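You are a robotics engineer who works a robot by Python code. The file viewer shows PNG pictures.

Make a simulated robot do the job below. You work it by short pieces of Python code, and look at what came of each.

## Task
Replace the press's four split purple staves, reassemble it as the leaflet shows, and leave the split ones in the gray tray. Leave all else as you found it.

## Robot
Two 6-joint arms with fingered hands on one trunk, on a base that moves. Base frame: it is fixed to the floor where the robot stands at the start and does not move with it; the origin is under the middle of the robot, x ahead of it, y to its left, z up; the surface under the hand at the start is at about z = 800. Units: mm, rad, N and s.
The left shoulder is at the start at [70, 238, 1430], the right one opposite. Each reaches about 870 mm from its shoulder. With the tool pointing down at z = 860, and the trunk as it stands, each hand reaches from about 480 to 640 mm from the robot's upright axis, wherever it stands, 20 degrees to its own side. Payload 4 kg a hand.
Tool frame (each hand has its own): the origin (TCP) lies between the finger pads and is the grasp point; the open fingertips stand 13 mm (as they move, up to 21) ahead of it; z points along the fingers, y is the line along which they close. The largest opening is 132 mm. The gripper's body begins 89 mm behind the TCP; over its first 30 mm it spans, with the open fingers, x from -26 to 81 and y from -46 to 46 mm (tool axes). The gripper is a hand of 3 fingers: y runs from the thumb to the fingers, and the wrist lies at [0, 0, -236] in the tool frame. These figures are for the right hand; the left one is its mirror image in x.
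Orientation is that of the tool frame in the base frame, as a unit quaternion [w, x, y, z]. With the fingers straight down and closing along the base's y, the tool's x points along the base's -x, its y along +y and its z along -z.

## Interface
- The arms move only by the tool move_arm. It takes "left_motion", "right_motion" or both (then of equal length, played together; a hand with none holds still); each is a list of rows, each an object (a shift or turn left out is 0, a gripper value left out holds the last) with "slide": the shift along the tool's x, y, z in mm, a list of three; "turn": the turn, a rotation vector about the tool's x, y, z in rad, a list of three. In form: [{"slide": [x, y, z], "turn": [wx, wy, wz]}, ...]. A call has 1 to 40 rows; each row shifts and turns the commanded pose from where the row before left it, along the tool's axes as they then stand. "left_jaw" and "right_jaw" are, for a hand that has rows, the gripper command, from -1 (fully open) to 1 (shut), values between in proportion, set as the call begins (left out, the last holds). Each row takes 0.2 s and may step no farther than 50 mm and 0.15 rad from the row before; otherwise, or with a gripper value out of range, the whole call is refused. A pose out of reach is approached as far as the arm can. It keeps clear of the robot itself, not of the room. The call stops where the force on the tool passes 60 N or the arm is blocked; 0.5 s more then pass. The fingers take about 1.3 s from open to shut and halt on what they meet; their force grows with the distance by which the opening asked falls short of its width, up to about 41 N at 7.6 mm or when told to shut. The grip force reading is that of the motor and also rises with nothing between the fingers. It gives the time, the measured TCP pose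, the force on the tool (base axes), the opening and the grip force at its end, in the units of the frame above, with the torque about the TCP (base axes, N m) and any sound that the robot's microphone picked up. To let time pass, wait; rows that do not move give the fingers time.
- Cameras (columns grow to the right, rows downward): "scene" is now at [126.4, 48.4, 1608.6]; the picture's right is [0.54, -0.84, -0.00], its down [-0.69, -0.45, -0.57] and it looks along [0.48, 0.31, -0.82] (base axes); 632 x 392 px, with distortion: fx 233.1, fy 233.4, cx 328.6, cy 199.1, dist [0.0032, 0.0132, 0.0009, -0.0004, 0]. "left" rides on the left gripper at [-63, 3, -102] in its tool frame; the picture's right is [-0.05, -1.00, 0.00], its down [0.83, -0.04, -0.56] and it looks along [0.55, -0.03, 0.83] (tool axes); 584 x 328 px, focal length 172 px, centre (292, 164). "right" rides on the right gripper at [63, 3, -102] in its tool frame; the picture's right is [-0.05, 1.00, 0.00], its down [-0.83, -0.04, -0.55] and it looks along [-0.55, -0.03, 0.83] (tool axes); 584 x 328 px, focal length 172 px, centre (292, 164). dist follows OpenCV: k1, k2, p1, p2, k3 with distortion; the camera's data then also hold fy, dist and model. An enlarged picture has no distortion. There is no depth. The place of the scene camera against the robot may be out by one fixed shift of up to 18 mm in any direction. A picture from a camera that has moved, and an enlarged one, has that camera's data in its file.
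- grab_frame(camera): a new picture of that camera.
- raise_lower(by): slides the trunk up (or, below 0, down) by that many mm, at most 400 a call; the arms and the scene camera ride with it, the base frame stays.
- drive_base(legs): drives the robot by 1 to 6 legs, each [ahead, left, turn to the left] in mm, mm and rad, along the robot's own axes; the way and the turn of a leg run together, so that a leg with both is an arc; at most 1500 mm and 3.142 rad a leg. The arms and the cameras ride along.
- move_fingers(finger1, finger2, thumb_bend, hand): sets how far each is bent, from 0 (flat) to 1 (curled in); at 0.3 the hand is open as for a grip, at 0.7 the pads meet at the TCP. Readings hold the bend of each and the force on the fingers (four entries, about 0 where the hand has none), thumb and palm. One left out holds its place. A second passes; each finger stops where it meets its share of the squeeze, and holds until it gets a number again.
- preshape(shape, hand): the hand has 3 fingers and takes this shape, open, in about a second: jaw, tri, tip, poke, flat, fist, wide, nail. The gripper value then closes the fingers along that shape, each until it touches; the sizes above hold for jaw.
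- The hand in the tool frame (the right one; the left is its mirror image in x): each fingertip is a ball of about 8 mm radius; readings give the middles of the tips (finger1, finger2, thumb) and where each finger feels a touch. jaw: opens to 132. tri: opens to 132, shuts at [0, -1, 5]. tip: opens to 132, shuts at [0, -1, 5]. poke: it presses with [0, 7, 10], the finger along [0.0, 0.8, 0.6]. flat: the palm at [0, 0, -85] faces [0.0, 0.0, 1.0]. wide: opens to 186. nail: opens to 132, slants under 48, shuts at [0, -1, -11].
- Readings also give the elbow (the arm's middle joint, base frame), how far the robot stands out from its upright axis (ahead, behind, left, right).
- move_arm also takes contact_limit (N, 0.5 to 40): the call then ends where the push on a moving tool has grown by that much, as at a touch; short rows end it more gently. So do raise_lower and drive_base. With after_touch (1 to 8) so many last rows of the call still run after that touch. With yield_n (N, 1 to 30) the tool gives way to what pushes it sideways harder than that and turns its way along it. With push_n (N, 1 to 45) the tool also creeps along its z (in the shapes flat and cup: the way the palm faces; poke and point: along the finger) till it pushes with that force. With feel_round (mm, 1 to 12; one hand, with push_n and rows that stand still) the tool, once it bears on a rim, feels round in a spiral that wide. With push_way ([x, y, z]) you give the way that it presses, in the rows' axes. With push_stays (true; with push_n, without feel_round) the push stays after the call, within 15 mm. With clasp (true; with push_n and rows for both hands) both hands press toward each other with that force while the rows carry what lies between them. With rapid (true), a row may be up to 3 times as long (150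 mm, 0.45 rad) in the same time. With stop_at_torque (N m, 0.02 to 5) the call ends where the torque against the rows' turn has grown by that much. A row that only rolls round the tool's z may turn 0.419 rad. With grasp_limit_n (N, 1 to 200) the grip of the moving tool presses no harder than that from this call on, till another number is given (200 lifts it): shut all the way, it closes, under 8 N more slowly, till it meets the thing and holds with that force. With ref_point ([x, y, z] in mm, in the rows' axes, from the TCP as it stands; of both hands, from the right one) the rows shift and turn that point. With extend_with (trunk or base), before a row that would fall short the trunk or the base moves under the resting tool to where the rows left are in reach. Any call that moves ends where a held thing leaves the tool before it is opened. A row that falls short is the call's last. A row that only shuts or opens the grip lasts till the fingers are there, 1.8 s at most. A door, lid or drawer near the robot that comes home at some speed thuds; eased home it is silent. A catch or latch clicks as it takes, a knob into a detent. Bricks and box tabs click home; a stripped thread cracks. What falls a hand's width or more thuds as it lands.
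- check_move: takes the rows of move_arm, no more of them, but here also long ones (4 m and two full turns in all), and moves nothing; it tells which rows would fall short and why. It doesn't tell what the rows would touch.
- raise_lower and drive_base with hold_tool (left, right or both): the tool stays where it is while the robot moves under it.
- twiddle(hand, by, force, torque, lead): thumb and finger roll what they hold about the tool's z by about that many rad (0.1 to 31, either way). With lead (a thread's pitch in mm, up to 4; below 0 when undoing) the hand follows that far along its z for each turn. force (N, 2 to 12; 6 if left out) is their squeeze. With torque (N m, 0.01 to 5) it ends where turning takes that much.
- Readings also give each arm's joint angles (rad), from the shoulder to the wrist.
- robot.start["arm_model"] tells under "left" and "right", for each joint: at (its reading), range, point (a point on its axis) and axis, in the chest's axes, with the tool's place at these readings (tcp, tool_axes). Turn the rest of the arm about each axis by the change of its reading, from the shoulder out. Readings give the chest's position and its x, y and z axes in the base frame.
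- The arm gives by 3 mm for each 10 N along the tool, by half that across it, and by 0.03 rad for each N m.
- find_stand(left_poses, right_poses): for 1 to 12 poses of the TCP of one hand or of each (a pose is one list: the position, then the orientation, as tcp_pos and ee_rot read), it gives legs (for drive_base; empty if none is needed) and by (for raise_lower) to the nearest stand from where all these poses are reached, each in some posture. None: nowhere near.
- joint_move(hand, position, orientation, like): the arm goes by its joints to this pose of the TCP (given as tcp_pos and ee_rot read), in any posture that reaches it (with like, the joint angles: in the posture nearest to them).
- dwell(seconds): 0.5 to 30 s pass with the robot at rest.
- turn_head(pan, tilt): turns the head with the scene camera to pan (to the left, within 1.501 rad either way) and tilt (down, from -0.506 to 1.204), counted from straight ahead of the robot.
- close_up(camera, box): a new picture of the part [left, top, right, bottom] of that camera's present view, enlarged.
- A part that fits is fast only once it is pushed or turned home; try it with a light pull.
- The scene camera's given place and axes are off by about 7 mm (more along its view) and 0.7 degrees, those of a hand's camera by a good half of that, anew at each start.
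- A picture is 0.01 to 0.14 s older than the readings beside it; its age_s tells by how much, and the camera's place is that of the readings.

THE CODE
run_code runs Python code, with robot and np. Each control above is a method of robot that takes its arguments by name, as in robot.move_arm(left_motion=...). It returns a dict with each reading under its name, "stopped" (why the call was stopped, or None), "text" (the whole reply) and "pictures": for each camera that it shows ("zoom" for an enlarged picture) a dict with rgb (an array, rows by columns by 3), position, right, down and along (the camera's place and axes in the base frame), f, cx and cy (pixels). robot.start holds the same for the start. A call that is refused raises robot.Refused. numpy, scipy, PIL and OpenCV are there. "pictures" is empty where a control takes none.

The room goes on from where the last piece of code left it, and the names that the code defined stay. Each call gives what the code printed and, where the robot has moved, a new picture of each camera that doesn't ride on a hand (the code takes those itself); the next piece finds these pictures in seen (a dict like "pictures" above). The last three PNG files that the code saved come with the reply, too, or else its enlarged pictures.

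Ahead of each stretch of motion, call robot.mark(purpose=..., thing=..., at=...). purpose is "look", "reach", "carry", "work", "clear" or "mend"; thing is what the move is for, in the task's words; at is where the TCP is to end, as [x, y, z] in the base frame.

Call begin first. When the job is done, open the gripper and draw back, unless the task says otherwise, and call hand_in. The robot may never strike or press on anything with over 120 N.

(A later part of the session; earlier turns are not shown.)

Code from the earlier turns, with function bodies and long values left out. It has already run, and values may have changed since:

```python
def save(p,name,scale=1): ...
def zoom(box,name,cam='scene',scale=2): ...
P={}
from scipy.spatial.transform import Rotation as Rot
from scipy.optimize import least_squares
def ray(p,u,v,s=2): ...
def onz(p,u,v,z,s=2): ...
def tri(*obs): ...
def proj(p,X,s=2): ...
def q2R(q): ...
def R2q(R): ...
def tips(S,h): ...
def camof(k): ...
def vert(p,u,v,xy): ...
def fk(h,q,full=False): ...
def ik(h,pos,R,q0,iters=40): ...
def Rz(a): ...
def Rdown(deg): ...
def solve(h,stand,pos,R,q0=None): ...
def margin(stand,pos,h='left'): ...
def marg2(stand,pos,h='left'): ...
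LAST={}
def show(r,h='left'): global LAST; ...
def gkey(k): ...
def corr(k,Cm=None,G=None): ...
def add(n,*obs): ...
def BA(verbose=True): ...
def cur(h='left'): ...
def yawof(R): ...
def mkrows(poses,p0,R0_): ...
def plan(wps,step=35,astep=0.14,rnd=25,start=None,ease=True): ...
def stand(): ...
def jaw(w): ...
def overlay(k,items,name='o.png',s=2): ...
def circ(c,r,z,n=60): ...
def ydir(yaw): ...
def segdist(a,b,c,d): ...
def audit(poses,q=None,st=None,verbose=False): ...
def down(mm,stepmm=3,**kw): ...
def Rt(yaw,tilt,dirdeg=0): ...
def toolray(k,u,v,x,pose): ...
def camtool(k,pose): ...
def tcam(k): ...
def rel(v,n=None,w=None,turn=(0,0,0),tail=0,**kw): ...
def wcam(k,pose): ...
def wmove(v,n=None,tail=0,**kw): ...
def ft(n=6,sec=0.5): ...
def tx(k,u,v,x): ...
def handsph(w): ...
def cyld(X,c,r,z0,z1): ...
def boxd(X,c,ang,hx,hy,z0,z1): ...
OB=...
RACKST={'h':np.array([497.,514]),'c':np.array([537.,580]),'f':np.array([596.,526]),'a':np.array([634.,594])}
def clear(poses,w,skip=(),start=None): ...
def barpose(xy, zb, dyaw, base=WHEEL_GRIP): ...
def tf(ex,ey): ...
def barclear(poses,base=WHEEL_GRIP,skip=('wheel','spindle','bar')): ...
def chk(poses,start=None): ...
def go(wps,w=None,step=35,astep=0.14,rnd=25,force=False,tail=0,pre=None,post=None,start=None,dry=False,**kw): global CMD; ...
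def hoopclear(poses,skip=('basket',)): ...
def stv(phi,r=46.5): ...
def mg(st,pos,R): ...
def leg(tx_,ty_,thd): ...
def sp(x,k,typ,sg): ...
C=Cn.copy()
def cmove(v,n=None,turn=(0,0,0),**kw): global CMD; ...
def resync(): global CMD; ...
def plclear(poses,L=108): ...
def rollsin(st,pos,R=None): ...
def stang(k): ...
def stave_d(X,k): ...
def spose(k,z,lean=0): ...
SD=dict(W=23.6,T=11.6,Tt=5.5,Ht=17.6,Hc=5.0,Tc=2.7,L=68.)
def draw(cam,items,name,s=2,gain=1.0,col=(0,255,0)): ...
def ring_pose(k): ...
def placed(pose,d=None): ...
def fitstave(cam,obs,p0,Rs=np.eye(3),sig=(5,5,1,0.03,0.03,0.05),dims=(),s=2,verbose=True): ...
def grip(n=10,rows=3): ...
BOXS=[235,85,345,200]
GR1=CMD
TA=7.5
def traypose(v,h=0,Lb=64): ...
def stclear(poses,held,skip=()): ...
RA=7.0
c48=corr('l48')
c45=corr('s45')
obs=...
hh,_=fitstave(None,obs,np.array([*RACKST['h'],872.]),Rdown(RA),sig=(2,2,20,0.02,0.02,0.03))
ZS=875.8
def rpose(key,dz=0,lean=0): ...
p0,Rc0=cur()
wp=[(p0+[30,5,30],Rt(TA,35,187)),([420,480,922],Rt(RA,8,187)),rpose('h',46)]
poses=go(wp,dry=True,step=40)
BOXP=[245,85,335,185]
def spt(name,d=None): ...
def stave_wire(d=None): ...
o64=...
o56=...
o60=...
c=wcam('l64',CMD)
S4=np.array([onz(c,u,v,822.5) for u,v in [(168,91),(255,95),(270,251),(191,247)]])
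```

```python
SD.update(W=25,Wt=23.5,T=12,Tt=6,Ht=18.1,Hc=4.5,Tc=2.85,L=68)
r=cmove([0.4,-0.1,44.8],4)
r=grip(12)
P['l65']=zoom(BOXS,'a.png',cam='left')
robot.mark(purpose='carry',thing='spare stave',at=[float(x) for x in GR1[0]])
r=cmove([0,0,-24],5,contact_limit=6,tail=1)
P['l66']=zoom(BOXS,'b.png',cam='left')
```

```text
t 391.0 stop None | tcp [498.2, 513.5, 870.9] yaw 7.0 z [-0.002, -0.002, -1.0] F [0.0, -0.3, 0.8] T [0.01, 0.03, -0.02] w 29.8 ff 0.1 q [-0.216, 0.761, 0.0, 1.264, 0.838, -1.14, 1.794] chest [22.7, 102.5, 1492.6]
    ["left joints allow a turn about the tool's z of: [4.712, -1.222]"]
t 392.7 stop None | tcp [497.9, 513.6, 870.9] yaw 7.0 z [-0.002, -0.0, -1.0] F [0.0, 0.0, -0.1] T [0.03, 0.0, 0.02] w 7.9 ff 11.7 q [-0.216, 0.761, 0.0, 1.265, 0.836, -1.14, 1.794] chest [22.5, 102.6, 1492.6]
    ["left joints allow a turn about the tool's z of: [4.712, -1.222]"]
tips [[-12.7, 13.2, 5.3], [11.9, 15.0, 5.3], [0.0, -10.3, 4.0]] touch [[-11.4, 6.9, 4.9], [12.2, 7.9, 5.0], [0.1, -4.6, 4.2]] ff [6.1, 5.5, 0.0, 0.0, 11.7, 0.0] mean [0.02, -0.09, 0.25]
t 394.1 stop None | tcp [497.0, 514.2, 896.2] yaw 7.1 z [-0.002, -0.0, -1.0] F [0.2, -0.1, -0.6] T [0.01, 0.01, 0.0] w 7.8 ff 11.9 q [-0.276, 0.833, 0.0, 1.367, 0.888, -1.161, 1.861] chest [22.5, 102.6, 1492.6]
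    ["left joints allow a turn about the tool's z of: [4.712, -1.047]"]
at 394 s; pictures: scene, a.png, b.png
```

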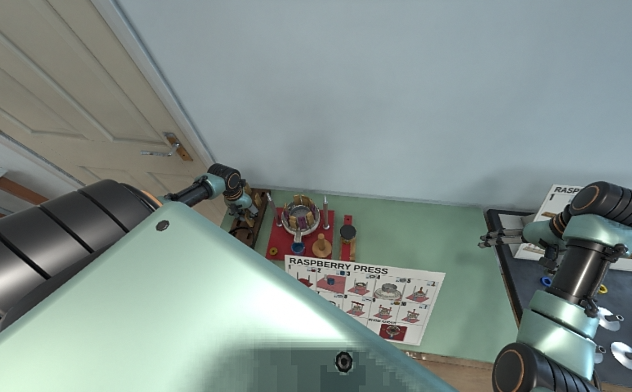

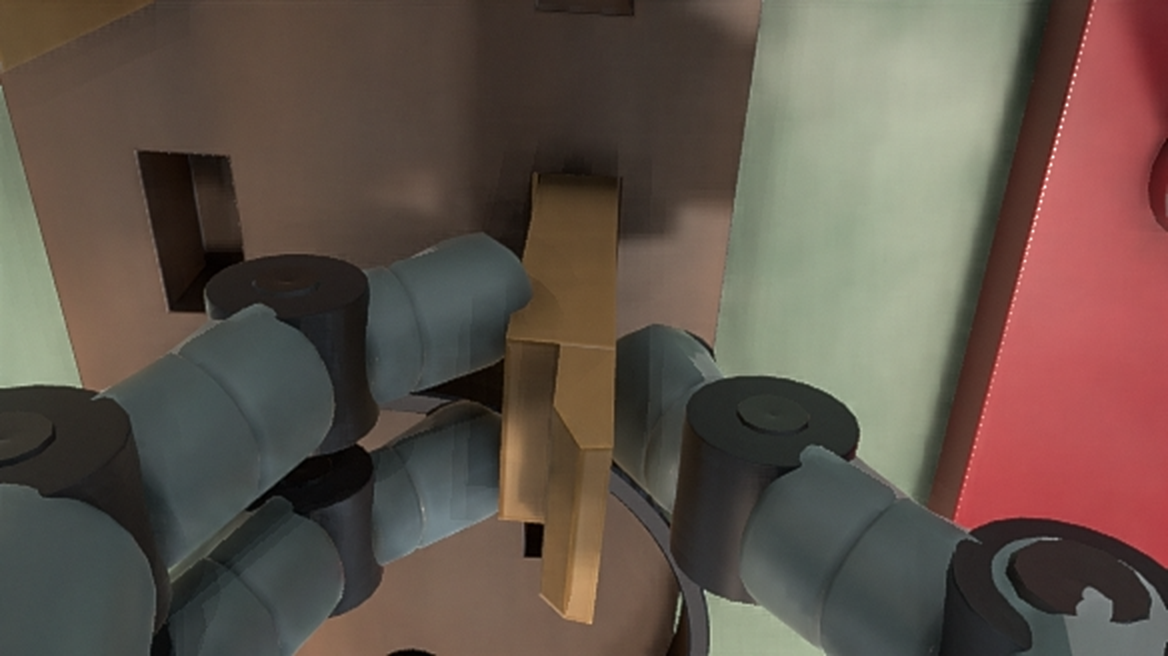

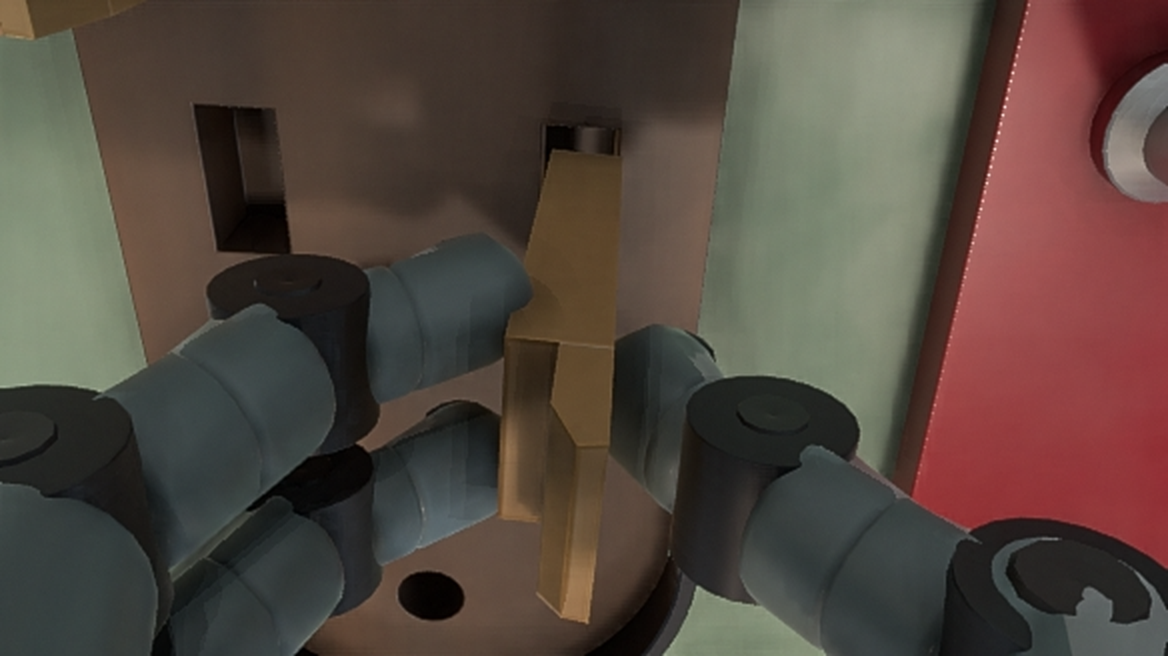

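```python
o66=[('nso',506,337),('fso',499,519),('nsi',613,344),('nst',556,344),('nch',551,408),('fch',539,594),('nto',578,447),('nti',609,447),('fto',561,620),('fti',589,623),('nbo',552,150),('nbi',622,156)]
HELD,_=fitstave(tcam('l66'),o66,np.array([0,0,-4.]),sig=(5,5,2,0.05,0.03,0.05))
print('foot in tool',HELD[0]+HELD[1]@[0,0,68])
o57=[('nso',520,327),('fso',518,507),('nst',573,331),('nch',571,393),('fch',566,580),('nto',600,428),('nti',630,427),('fto',591,603),('fti',618,605)]
F1,_=fitstave(tcam('l57'),o57,np.array([0,0,-4.]),sig=(5,5,2,0.003,0.003,0.05))
print('old stave by CMD',GR1[0]+GR1[1]@F1[0],yawof(GR1[1]@F1[1]),'ring',ring_pose(1)[0],yawof(ring_pose(1)[1]))
c=corr('s61'); a=np.radians(stang(1)); u=np.array([np.cos(a),np.sin(a)]); t=np.array([-u[1],u[0]])
for px in [(359,365),(277,438),(351,357)]:
    o,d=ray(c,*px); lam=(58-(o[:2]-C)@u)/(d[:2]@u); X=o+lam*d; print('wall pt',(X[:2]-C)@t,X[2])
def holdpose(target,held):
    """TCP pose that puts the held stave (pose in the tool) at target"""
    R=target[1]@held[1].T; return target[0]-R@held[0],R
def sock(k,dz=0,dr=0,dt=0):
    p,R=ring_pose(k); return p+R@np.array([dt,dr,-dz]),R
p0,Rc0=CMD
wp=[(p0+[0,0,35],Rc0),([560,485,985],-5),holdpose(sock(1,42,50),HELD),holdpose(sock(1,40,0),HELD),holdpose(sock(1,24,0),HELD)]
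del OB['rack_h']
poses=go(wp,start=CMD,dry=True,step=35,rnd=14); clear(poses,10); stclear([CMD]+poses,HELD)
```

```text
stave at [-0.19  1.57 -5.83] rot deg [ 2.13 -0.34  1.69] {} rms px 2.4
foot in tool [-0.56 -0.97 62.12]
stave at [-0.95 -0.37 -4.07] rot deg [ 0.08 -0.16 -0.52] {} rms px 2.4
old stave by CMD [567.53 362.88 952.57] -25.97819023494641 ring [566.04 362.69 952.  ] -26.5
wall pt -7.553460003095736 899.1716765336463
wall pt 9.51396134375269 899.9786220351024
wall pt -6.559978057461893 902.7088764573994
audit: n 9 err 0.0001 roll min 0.52 elbow min 1.41 pitch min -1.65 q6 1.44..1.90 leaflet 195
clear: {'postL': (17.4, 4), 'st2': (8.5, 8), 'st0': (9.4, 8), 'st9': (29.9, 8)}
stave clear {'hoop': (10.2, 0), 'st0': (5.1, 8), 'st2': (5.1, 8), 'sieve': (3.8, 8), 'pan': (8.0, 8)}
at 394 s; pictures: scene
```

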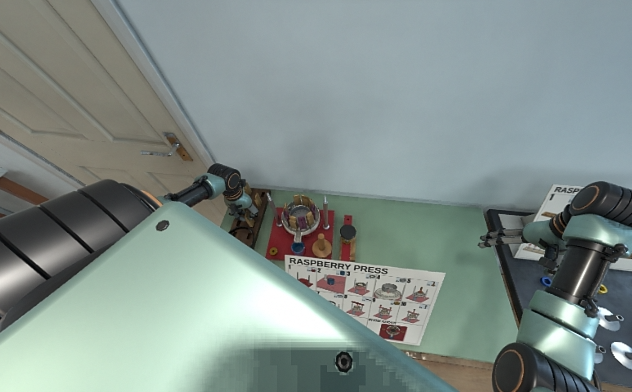

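```python
r=go(wp,start=CMD,step=30,rnd=14,tail=1)
P['l67']=zoom(BOXS,'a.png',cam='left'); draw(tcam('l67'),[],'a.png',gain=1.3)
P['l68']=zoom([262,92,322,132],'b.png',cam='left'); draw(tcam('l68'),[],'b.png',gain=1.8)
P['s68']=zoom([284,192,320,222],'c.png')
```

```text
audit: n 10 err 0.0000 roll min 0.52 elbow min 1.40 pitch min -1.65 q6 1.44..1.92 leaflet 195
t 396.8 stop None | tcp [565.2, 361.9, 969.1] yaw -24.9 z [0.007, 0.033, -0.999] F [0.0, 0.8, -0.8] T [0.04, -0.01, 0.02] w 7.8 ff 12.2 q [0.042, 0.531, 0.0, 1.578, 0.496, -1.618, 1.471] chest [24.7, 101.6, 1492.1]
    ["left joints allow a turn about the tool's z of: [4.363, -1.396]"]
at 397 s; pictures: scene, a.png, b.png, c.png
```

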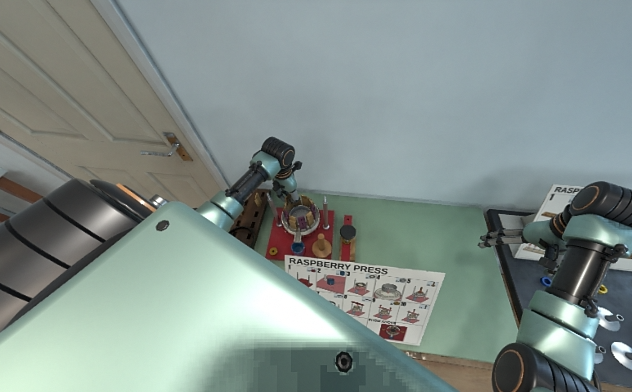

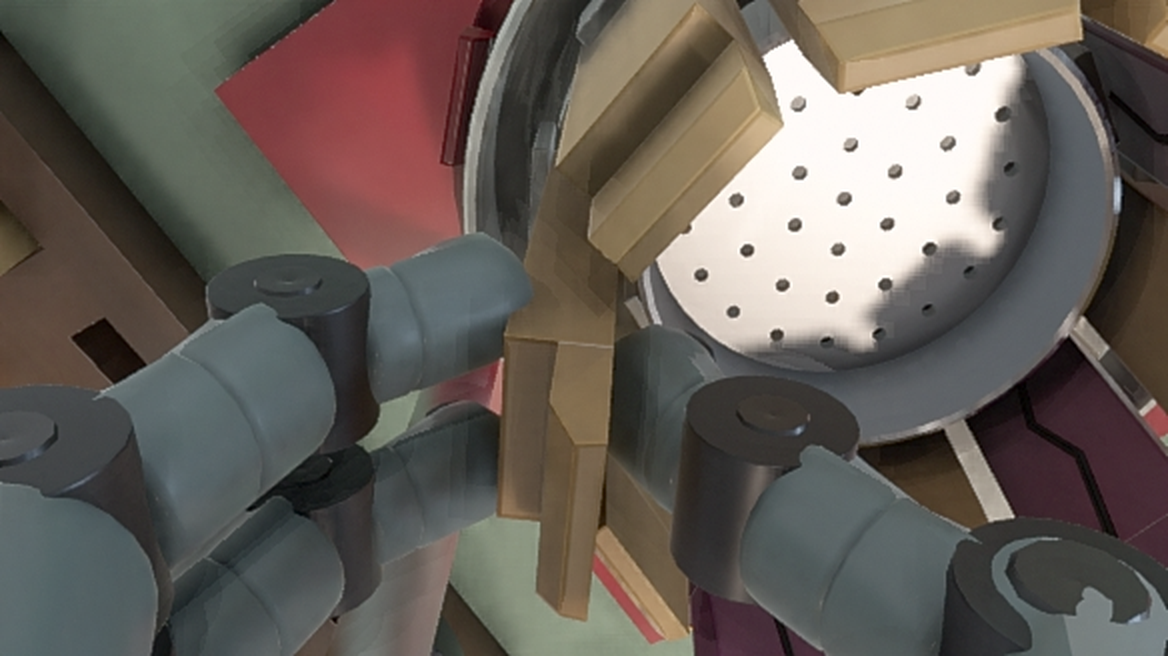

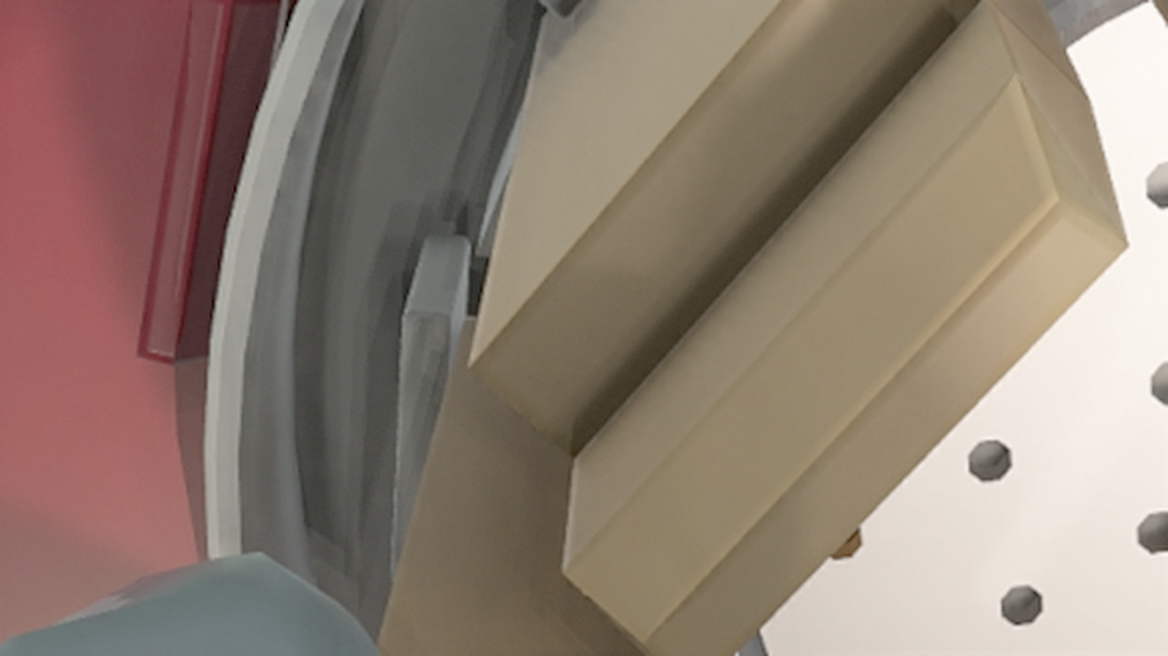

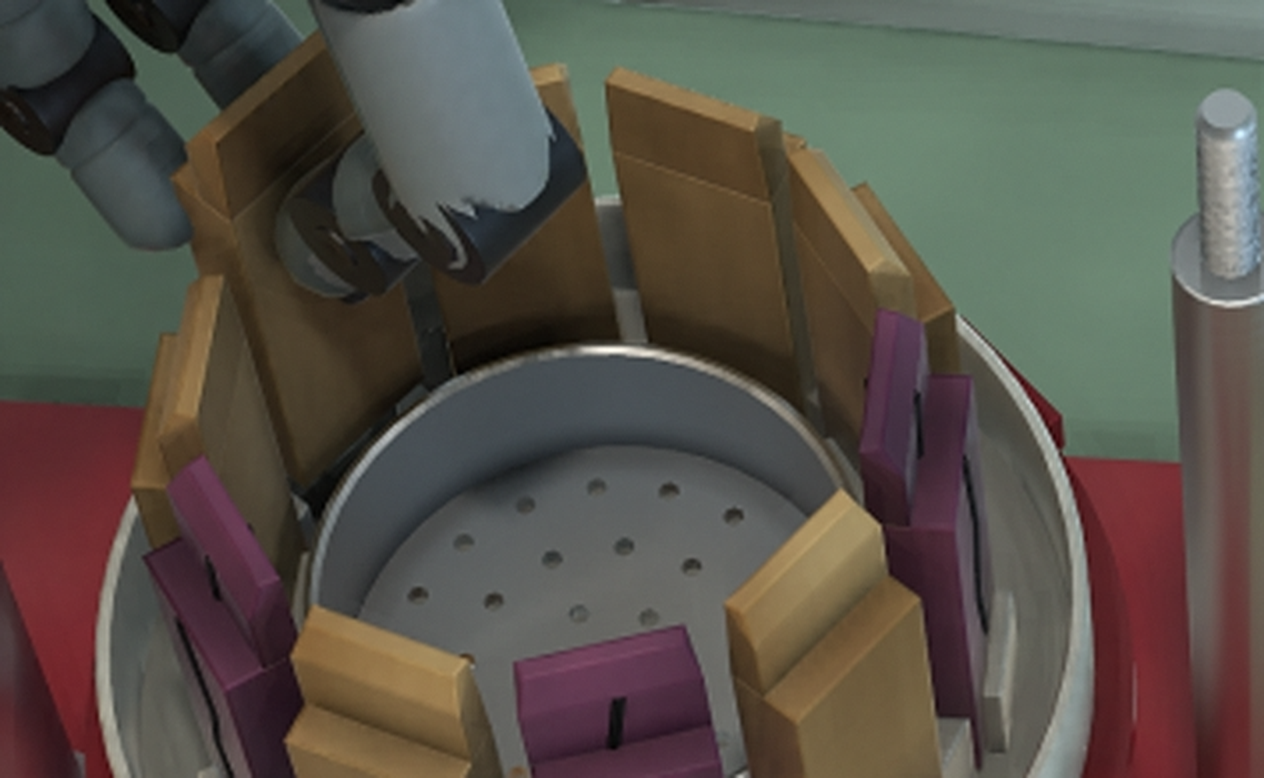

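```python
def relpose(kref,poseref,feats,k,guess):
    """feats: (u,v,z) in the reference picture and (u,v) now -> TCP pose now, in the frame in which poseref holds"""
    cr=wcam(kref,poseref); X=np.array([onz(cr,u,v,z) for u,v,z,_,_ in feats]); uv=np.array([f[3:] for f in feats],float)
    def f(x):
        ps=(guess[0]+x[:3],Rot.from_rotvec(x[3:]).as_matrix()@guess[1]); return np.r_[(proj(wcam(k,ps),X)-uv).ravel()/1.2,x[:3]/5,x[3:]/0.006]
    o=least_squares(f,np.zeros(6),x_scale='jac'); print('relpose',o.x[:3],np.degrees(o.x[3:]),'rms %.1f'%(1.2*np.sqrt(np.mean(o.fun[:-6]**2))))
    return guess[0]+o.x[:3],Rot.from_rotvec(o.x[3:]).as_matrix()@guess[1]
cr=wcam('l57',GR1); cn=wcam('l67',CMD)
for u,v in [(868,174),(917,201),(974,169),(862,233),(809,263),(909,258),(856,288)]: print((u,v),proj(cn,onz(cr,u,v,882))[0])
feats=[(656,370,970,633,281),(837,181,970,783,124),(555,232,952,555,171),(908,142,970,842,92),(167,135,814,217,92)]
now=relpose('l57',GR1,feats,'l67',CMD)
def report(now,held,target):
    R=now[1]@held[1]; foot=now[0]+now[1]@held[0]+R@[0,0,68]; tf_=target[0]+target[1]@[0,0,68]
    e=target[1].T@(foot-tf_); print('foot - socket (tangential, radial, down):',e,'rot deg',np.degrees(Rot.from_matrix(target[1].T@R).as_rotvec())); return e
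T1=(GR1[0]+GR1[1]@F1[0],GR1[1]@F1[1])
report(now,HELD,T1)
draw(corr('s68'),sum([placed(ring_pose(k)) for k in (0,2,9)],[])+placed(sock(1,24)),'a.png',gain=1.3)
```

```text
(868, 174) [848.75 143.55]
(917, 201) [893.11 170.54]
(974, 169) [945.74 142.82]
(862, 233) [842.22 198.39]
(809, 263) [793.12 224.49]
(909, 258) [884.89 223.62]
(856, 288) [835.73 249.79]
relpose [ 1.06  0.12 -0.08] [ 0.26  0.15 -0.19] rms 1.0
foot - socket (tangential, radial, down): [  0.75   0.   -23.35] rot deg [-0.25  0.42  0.71]
at 397 s; pictures: a.png
```

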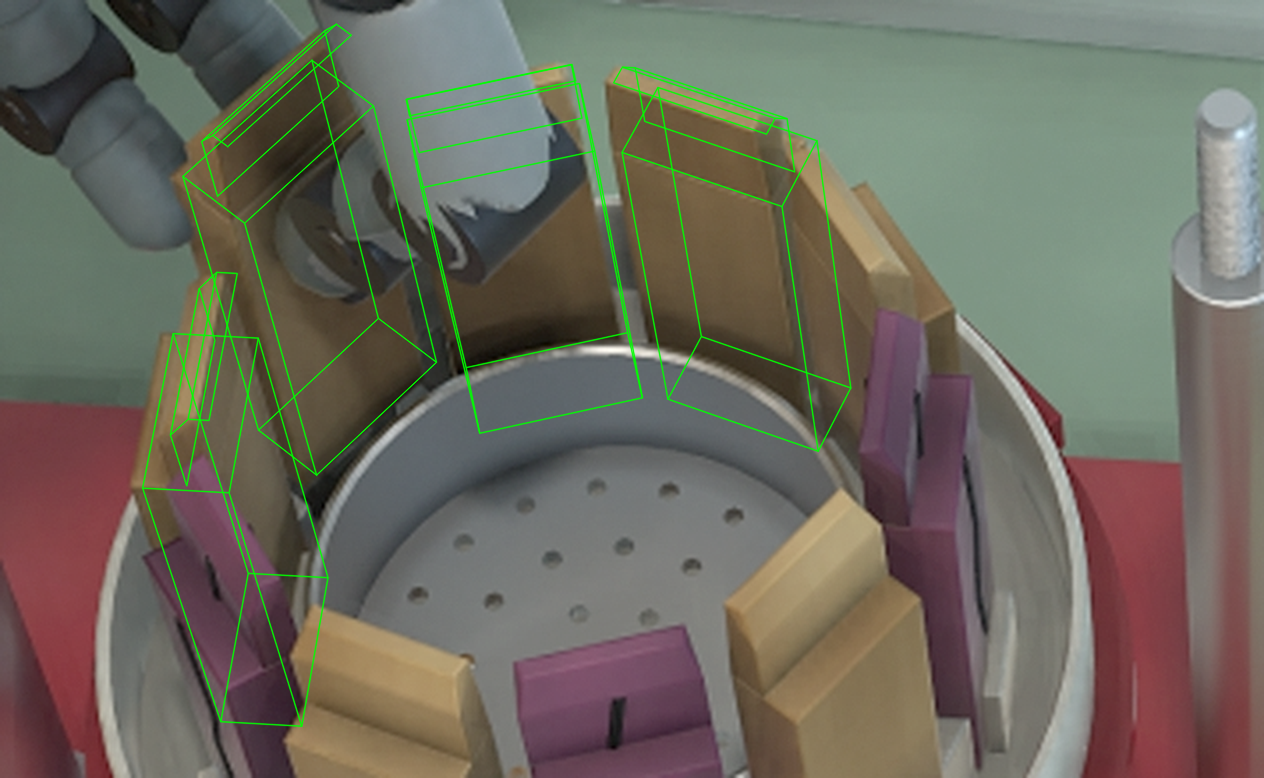

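```python
def wcmove(v,n=None,**kw): return cmove(CMD[1].T@np.array(v,float),n,**kw)
robot.mark(purpose='work',thing='spare stave',at=[float(x) for x in holdpose(sock(1),HELD)[0]])
Rk=ring_pose(1)[1]
poses=[(CMD[0]+Rk@[-0.7,0.2,3],CMD[1])]+[(CMD[0]+Rk@[-0.7,0.2,z],CMD[1]) for z in np.arange(5,28.1,2)]
z0=CMD[0][2]
r=go([],pre=poses,start=CMD,contact_limit=2.5); print('went down',z0-r['left_tcp_pos'][2])
P['l69']=zoom(BOXS,'a.png',cam='left'); draw(tcam('l69'),[],'a.png',gain=1.3)
P['s69']=zoom([284,192,320,222],'c.png')
```

```text
audit: n 13 err 0.0000 roll min 0.49 elbow min 1.48 pitch min -1.61 q6 1.43..1.46 leaflet 181
t 400.1 stop stopped in row 13 (left hand): the force on the tool changed by as much as was asked; the commanded pose now lies on the row's line, as far along as the tool got | tcp [566.1, 362.0, 944.2] yaw -24.9 z [0.007, 0.033, -0.999] F [1.3, -0.2, 1.0] T [-0.01, 0.03, -0.02] w 7.9 ff 11.8 q [0.049, 0.497, 0.0, 1.503, 0.461, -1.559, 1.438] chest [24.6, 101.4, 1492.1]
    ["left joints allow a turn about the tool's z of: [4.363, -1.571]", "stopped in row 13 (left hand): the force on the tool changed by as much as was asked; the commanded pose now lies on the row's line, as far along as the tool got"]
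went down 25.916735074238318
at 400 s; pictures: scene, a.png, c.png
```

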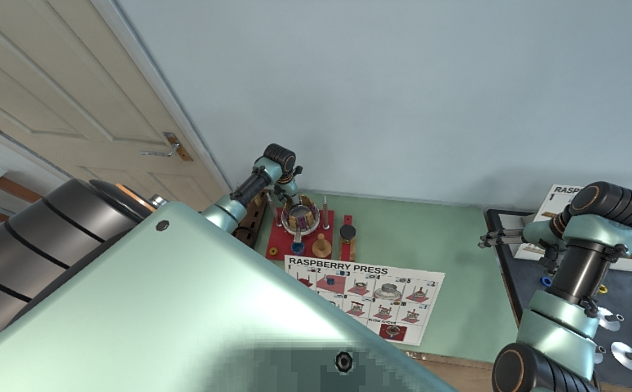

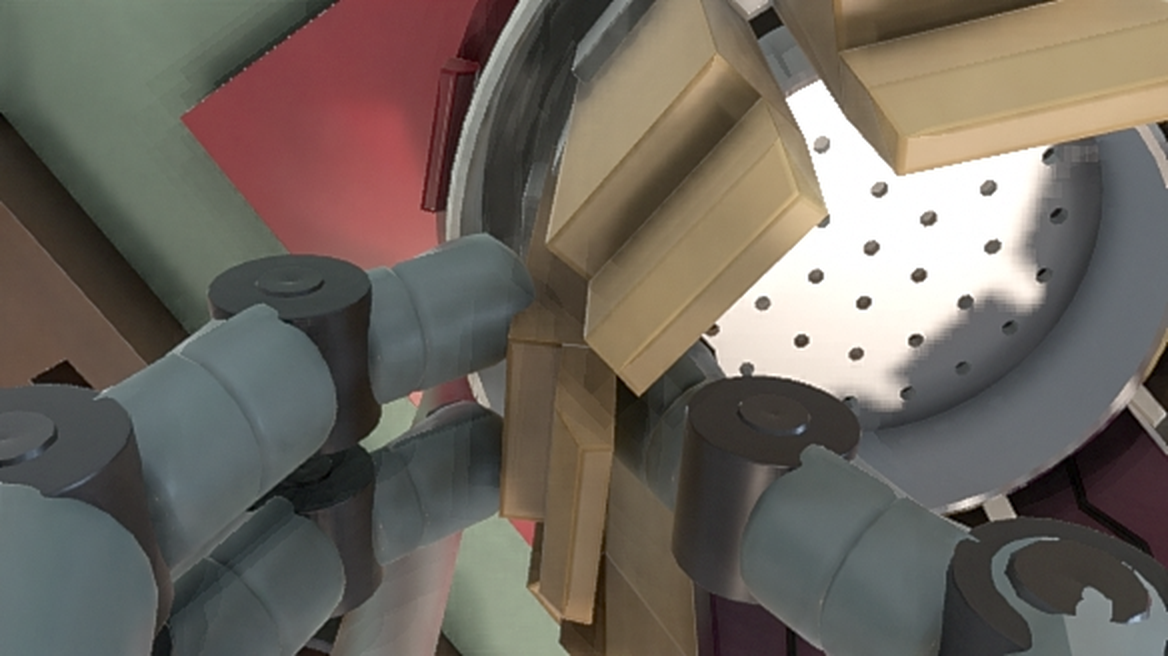

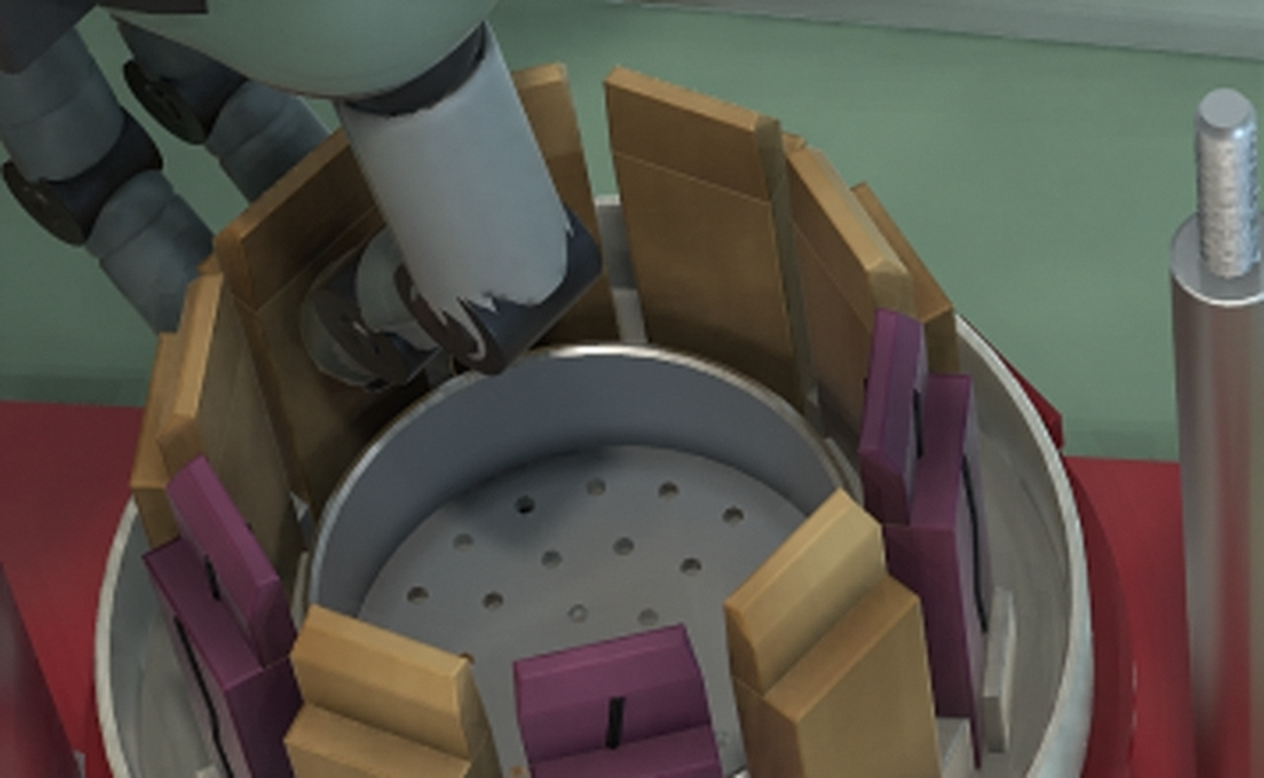

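```python
import inspect
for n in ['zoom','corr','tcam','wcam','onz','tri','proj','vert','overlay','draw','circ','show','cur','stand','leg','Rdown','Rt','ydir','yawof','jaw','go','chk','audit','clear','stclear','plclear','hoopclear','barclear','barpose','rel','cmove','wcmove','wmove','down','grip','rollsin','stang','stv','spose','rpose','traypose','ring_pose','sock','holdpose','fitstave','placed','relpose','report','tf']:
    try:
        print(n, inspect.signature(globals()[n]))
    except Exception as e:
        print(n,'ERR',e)
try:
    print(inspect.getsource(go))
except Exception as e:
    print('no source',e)
print(OB.keys())
print(CMD)
print(cur())
print(sorted(P.keys()))
print(HELD)
```

```text
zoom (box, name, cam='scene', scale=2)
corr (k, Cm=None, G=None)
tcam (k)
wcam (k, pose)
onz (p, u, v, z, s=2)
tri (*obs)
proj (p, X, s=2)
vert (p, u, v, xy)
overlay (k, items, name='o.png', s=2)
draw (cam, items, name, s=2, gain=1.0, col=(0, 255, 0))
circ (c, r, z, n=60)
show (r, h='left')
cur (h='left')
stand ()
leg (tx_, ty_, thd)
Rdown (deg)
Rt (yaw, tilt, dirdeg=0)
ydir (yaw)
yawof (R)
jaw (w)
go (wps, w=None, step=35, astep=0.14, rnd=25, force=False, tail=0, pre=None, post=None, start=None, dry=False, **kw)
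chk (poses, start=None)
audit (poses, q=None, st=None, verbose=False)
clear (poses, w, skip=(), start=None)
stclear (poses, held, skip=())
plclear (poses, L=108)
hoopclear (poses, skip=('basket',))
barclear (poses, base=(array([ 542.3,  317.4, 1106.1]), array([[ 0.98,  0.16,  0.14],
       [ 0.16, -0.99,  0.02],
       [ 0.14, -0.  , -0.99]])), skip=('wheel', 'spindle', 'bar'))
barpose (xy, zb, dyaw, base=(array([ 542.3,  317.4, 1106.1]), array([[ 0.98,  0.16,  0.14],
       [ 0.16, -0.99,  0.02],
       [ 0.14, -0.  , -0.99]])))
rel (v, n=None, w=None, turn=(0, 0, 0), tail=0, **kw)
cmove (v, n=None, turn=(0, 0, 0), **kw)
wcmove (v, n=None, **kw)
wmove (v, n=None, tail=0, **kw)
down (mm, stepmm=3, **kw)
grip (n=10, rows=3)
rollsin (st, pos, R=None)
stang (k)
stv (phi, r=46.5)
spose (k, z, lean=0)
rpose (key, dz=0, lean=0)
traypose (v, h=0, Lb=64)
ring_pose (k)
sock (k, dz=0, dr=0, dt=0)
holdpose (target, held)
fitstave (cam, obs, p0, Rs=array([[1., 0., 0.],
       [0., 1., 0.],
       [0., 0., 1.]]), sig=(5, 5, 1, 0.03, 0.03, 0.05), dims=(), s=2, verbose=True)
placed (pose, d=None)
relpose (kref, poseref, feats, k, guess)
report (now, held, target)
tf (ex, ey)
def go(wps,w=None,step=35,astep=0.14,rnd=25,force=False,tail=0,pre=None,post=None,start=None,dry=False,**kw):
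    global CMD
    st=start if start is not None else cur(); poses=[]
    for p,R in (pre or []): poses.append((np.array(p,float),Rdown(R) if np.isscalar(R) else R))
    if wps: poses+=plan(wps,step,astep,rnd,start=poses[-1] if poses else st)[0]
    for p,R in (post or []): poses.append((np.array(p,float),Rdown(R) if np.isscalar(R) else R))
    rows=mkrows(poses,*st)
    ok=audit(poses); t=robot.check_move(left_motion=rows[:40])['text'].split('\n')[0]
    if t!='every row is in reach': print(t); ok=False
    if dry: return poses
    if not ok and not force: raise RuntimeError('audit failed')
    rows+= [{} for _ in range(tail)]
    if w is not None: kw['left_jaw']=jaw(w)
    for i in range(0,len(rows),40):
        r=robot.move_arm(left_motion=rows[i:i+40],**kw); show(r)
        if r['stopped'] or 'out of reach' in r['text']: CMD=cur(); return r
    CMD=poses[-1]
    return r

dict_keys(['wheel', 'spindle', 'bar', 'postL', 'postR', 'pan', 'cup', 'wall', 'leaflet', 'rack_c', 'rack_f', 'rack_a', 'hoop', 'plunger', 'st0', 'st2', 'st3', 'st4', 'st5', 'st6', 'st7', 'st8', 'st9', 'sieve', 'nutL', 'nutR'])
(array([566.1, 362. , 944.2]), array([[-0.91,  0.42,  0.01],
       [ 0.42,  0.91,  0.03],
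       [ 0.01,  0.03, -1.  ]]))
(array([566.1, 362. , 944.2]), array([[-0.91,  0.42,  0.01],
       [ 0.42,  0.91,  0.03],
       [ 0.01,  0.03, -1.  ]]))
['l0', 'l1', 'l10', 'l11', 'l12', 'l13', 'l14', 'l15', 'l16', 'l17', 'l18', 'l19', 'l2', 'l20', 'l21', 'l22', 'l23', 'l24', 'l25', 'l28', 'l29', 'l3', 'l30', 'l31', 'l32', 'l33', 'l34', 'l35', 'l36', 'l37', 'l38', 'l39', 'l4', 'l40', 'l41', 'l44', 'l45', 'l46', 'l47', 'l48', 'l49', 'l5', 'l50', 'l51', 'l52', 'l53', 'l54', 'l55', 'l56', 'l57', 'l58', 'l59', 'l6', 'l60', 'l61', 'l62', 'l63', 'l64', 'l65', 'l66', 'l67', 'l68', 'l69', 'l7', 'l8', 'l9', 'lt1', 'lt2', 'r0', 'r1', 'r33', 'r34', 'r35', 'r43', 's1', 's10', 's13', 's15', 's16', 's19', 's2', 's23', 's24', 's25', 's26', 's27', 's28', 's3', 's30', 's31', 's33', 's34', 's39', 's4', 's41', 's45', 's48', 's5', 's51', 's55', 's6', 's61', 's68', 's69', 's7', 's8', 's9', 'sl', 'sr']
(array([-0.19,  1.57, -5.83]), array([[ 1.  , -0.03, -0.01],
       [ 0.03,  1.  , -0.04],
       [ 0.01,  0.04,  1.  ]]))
at 400 s; pictures: none, as the robot has not moved
```

```python
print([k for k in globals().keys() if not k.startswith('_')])
for k,v in OB.items(): print(k, np.shape(v), np.round(np.min(v,axis=0),0) if hasattr(v,'shape') else v, np.round(np.max(v,axis=0),0) if hasattr(v,'shape') else '')
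```

```text
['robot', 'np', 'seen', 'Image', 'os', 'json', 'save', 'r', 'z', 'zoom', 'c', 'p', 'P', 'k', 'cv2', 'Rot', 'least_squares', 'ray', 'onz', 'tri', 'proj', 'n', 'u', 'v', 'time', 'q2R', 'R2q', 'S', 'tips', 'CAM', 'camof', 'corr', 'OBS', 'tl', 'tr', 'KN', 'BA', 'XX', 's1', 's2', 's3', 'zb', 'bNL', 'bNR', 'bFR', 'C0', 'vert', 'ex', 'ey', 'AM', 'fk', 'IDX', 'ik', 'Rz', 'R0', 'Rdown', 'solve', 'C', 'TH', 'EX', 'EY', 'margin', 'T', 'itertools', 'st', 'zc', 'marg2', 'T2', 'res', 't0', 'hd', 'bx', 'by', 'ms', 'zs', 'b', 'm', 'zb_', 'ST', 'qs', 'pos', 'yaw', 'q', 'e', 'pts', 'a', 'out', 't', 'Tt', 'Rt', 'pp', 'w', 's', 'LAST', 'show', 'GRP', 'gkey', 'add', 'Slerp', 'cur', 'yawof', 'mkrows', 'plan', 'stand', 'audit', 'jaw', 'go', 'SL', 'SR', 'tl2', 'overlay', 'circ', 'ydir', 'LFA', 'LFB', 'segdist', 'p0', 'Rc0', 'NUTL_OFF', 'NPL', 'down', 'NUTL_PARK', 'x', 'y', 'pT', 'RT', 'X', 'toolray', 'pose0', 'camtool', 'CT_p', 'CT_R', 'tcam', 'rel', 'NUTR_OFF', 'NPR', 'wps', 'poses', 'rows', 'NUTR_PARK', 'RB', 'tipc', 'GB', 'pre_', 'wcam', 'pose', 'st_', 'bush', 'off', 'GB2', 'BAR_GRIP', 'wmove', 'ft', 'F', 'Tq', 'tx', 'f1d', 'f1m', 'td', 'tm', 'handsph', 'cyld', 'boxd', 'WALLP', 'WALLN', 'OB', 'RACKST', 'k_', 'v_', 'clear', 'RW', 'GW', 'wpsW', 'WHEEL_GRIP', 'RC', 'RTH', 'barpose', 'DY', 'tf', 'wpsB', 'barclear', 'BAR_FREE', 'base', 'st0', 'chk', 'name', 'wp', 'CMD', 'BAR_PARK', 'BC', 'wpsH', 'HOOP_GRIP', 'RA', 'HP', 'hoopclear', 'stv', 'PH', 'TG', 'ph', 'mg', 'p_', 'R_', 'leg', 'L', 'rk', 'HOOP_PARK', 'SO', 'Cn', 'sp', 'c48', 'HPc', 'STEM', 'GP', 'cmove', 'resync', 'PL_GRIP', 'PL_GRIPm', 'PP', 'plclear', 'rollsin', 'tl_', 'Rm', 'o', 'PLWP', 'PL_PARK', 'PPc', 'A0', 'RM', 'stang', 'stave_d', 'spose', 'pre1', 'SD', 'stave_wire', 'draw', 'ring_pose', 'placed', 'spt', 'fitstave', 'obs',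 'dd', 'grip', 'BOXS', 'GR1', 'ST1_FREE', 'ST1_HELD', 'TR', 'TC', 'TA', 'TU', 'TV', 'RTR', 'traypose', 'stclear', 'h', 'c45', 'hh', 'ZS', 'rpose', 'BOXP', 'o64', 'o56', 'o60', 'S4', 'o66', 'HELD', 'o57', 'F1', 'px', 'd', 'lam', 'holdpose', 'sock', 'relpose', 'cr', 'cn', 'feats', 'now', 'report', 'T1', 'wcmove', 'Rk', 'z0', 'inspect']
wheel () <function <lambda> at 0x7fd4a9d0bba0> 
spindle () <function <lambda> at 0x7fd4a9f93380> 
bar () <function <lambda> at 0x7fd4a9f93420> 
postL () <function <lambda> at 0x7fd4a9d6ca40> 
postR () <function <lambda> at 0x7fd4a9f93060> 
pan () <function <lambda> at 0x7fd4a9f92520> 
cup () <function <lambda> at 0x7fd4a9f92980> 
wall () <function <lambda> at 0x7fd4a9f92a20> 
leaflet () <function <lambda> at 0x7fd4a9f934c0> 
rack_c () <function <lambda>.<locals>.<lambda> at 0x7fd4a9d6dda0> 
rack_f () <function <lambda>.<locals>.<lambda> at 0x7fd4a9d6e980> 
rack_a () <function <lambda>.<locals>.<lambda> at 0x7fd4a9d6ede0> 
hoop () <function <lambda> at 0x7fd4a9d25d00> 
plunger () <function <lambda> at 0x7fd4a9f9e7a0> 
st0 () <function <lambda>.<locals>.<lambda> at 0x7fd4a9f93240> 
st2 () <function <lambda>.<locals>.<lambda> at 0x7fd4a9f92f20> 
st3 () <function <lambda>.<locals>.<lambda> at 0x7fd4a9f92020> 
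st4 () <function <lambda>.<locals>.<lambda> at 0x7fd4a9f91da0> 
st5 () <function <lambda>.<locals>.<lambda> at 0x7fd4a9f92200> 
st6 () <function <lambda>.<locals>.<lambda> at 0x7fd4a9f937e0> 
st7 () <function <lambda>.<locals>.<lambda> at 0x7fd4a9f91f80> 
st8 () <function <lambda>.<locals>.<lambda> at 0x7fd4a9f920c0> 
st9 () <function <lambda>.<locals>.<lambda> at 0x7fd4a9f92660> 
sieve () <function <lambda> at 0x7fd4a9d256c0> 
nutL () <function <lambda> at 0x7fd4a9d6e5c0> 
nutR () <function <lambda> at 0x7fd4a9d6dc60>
at 400 s; pictures: none, as the robot has not moved
```

```python
zoom([258,170,344,260],'s70')
zoom([170,30,410,230],'l70','left')
```

```text
Traceback (most recent call last):
  File "code93", line 1, in <module>
    zoom([258,170,344,260],'s70')
    ~~~~^^^^^^^^^^^^^^^^^^^^^^^^^
  File "code2", line 3, in zoom
    r=robot.close_up(camera=cam,box=box); p=r['pictures']['zoom']; save(p,name,scale); return p
                                                                   ~~~~^^^^^^^^^^^^^^
  File "code1", line 9, in save
    im.save(name)
    ~~~~~~~^^^^^^
ValueError: unknown file extension:
at 400 s; pictures: 289_zoom.png
```

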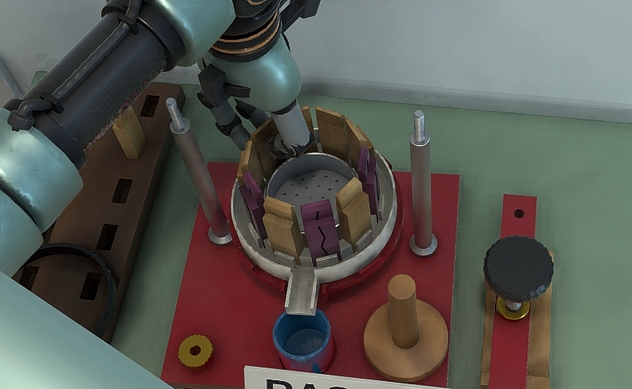

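```python
P['s70']=zoom([268,180,334,246],'s70.png')
P['l70']=zoom([170,30,410,230],'l70.png','left')
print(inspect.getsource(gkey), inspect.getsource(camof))
```

```text
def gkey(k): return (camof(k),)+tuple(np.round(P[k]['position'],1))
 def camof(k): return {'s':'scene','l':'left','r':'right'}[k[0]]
at 400 s; pictures: s70.png, l70.png
```

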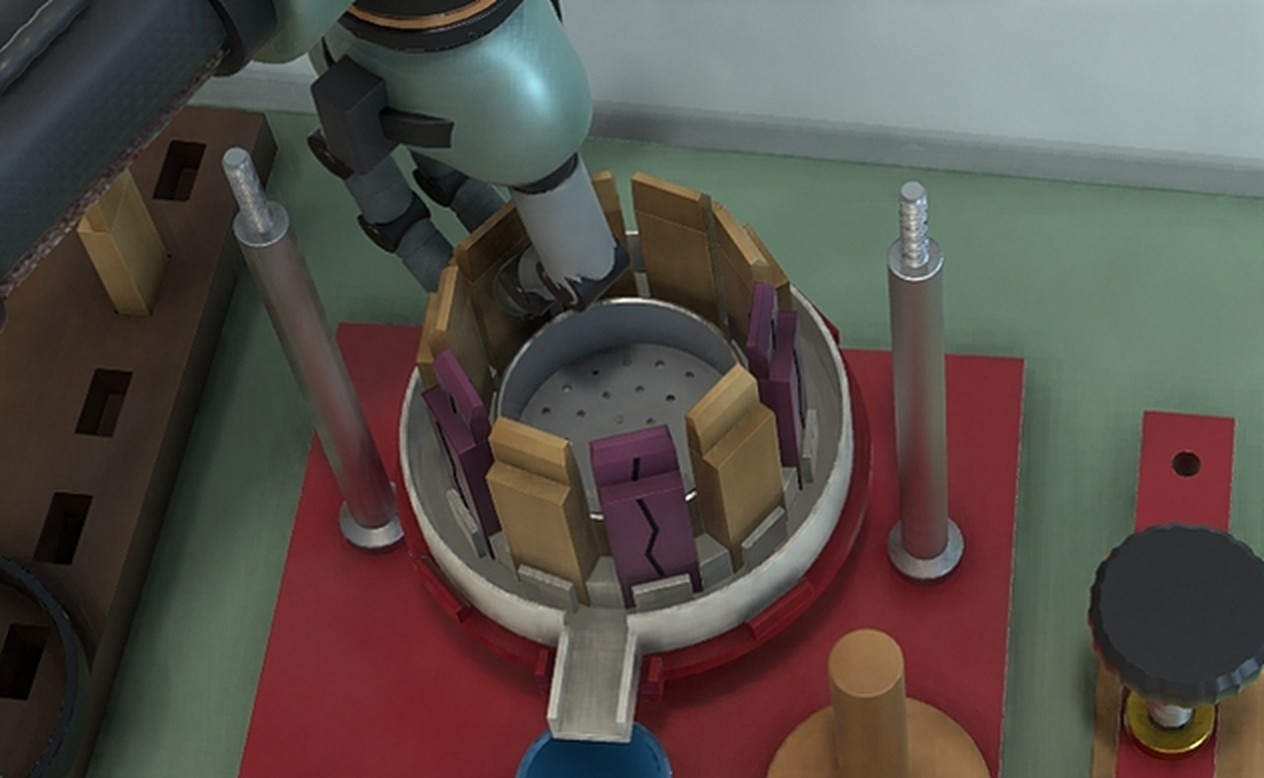

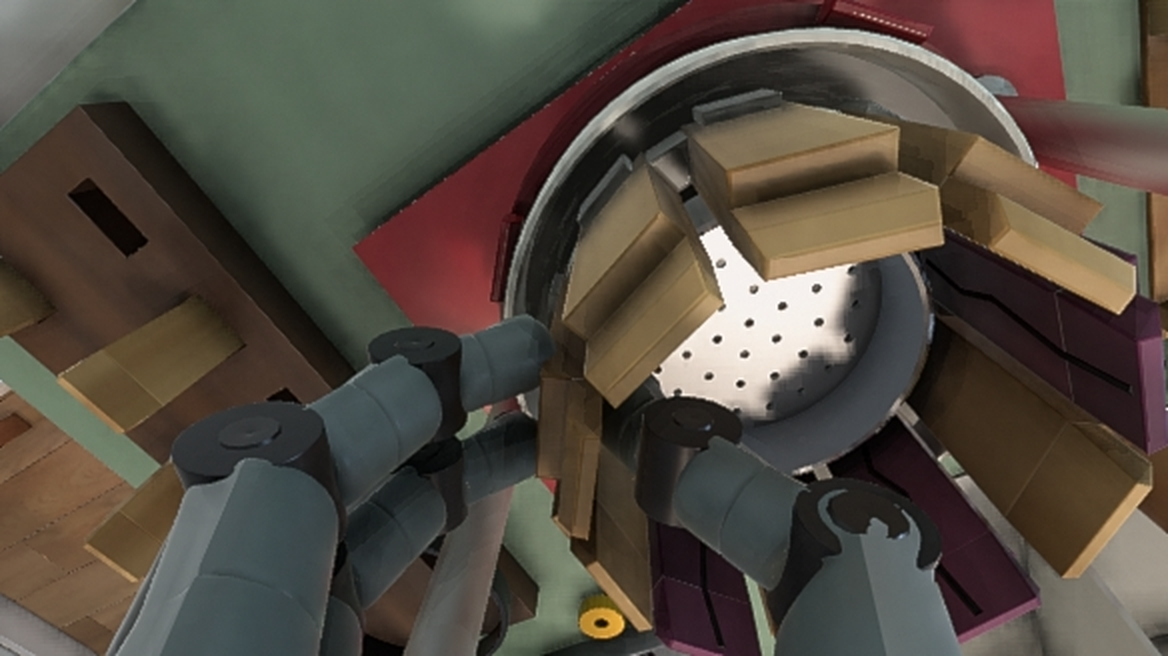

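```python
print(LAST['left_fingertips'], LAST['left_grip_width'], [ (k,LAST[k]) for k in LAST if 'bend' in k], LAST['left_ft_force'])
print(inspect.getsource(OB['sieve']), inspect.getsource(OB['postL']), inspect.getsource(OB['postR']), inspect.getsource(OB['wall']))
OB['st1']=(lambda k: (lambda X: stave_d(X,k)))(1)
p1,R1=CMD
wps=[(p1+[0,0,38],R1),([*stv(80,30),1000],-5),([*stv(120,30),1000],25),spose(3,998)]
poses=go(wps,step=20,astep=0.14,rnd=15,dry=True,start=CMD)
clear(poses,[28],start=CMD)
for p,R in poses: print(p,round(yawof(R),1))
```

```text
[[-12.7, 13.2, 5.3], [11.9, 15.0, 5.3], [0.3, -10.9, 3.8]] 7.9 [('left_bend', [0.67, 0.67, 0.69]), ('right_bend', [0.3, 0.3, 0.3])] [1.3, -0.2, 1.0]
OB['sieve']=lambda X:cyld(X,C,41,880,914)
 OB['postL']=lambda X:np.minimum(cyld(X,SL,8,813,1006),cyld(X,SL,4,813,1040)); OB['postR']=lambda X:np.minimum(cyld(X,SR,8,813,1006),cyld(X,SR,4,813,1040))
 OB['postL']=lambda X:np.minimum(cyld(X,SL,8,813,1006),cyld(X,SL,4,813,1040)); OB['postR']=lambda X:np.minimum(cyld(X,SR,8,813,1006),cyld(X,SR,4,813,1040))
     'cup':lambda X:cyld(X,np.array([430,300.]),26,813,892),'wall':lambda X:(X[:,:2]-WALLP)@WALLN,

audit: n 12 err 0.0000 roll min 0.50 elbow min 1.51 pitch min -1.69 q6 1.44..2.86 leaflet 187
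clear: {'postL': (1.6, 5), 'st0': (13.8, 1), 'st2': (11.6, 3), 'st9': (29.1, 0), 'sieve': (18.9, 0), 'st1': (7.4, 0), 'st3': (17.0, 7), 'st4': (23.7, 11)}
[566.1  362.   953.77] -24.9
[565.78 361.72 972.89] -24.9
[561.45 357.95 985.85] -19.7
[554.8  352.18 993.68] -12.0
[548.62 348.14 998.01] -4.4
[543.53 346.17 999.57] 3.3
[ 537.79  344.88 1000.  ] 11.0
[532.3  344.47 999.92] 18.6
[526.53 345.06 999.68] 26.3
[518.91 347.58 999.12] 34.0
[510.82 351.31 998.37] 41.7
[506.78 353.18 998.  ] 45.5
at 400 s; pictures: scene
```

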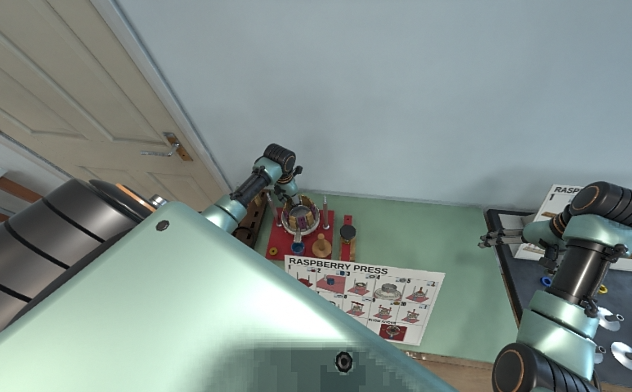

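```python
wps=[(p1+[0,0,38],R1),([*stv(70,17),999],-8),([*stv(130,17),999],28),spose(3,998)]
poses=go(wps,step=22,astep=0.14,rnd=15,dry=True,start=CMD)
clear(poses,[28],start=CMD)
robot.mark(purpose='clear',thing='new stave in the press',at=[float(x) for x in p1+[0,0,38]])
r=robot.move_arm(left_motion=[{}]*2,left_jaw=jaw(28)); show(r)
robot.mark(purpose='reach',thing='second split purple stave',at=[float(x) for x in spose(3,998)[0]])
r=go(wps,step=22,astep=0.14,rnd=15,start=CMD)
P['l71']=zoom(BOXP,'l71.png','left')
P['l72']=zoom([150,0,430,240],'l72.png','left')
draw(wcam('l72',CMD),sum([placed(ring_pose(k)) for k in range(10)],[]),'o.png',gain=1.3)
```

```text
audit: n 12 err 0.0001 roll min 0.50 elbow min 1.51 pitch min -1.72 q6 1.44..2.86 leaflet 187
clear: {'postL': (14.2, 5), 'st0': (13.9, 1), 'st2': (9.3, 3), 'st9': (29.1, 0), 'sieve': (19.1, 0), 'st1': (7.4, 0), 'st3': (15.7, 9), 'st4': (19.4, 9)}
t 401.4 stop None | tcp [565.8, 362.2, 944.0] yaw -24.9 z [0.007, 0.033, -0.999] F [-0.2, -1.0, 0.0] T [0.0, 0.02, 0.03] w 27.4 ff 0.0 q [0.049, 0.497, 0.0, 1.503, 0.461, -1.559, 1.438] chest [24.4, 101.4, 1492.1]
    ["left joints allow a turn about the tool's z of: [4.363, -1.571]"]
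audit: n 12 err 0.0001 roll min 0.50 elbow min 1.51 pitch min -1.72 q6 1.44..2.86 leaflet 187
t 404.3 stop None | tcp [505.7, 354.0, 997.5] yaw 45.8 z [0.0, 0.0, -1.0] F [-0.2, 0.0, -0.5] T [-0.04, 0.0, 0.0] w 27.4 ff 0.0 q [-0.161, 0.658, 0.0, 1.862, 0.649, -1.639, 2.878] chest [23.7, 102.3, 1492.8]
    ["left joints allow a turn about the tool's z of: [5.76, 0.0]"]
at 404 s; pictures: scene, l71.png, l72.png, o.png
```

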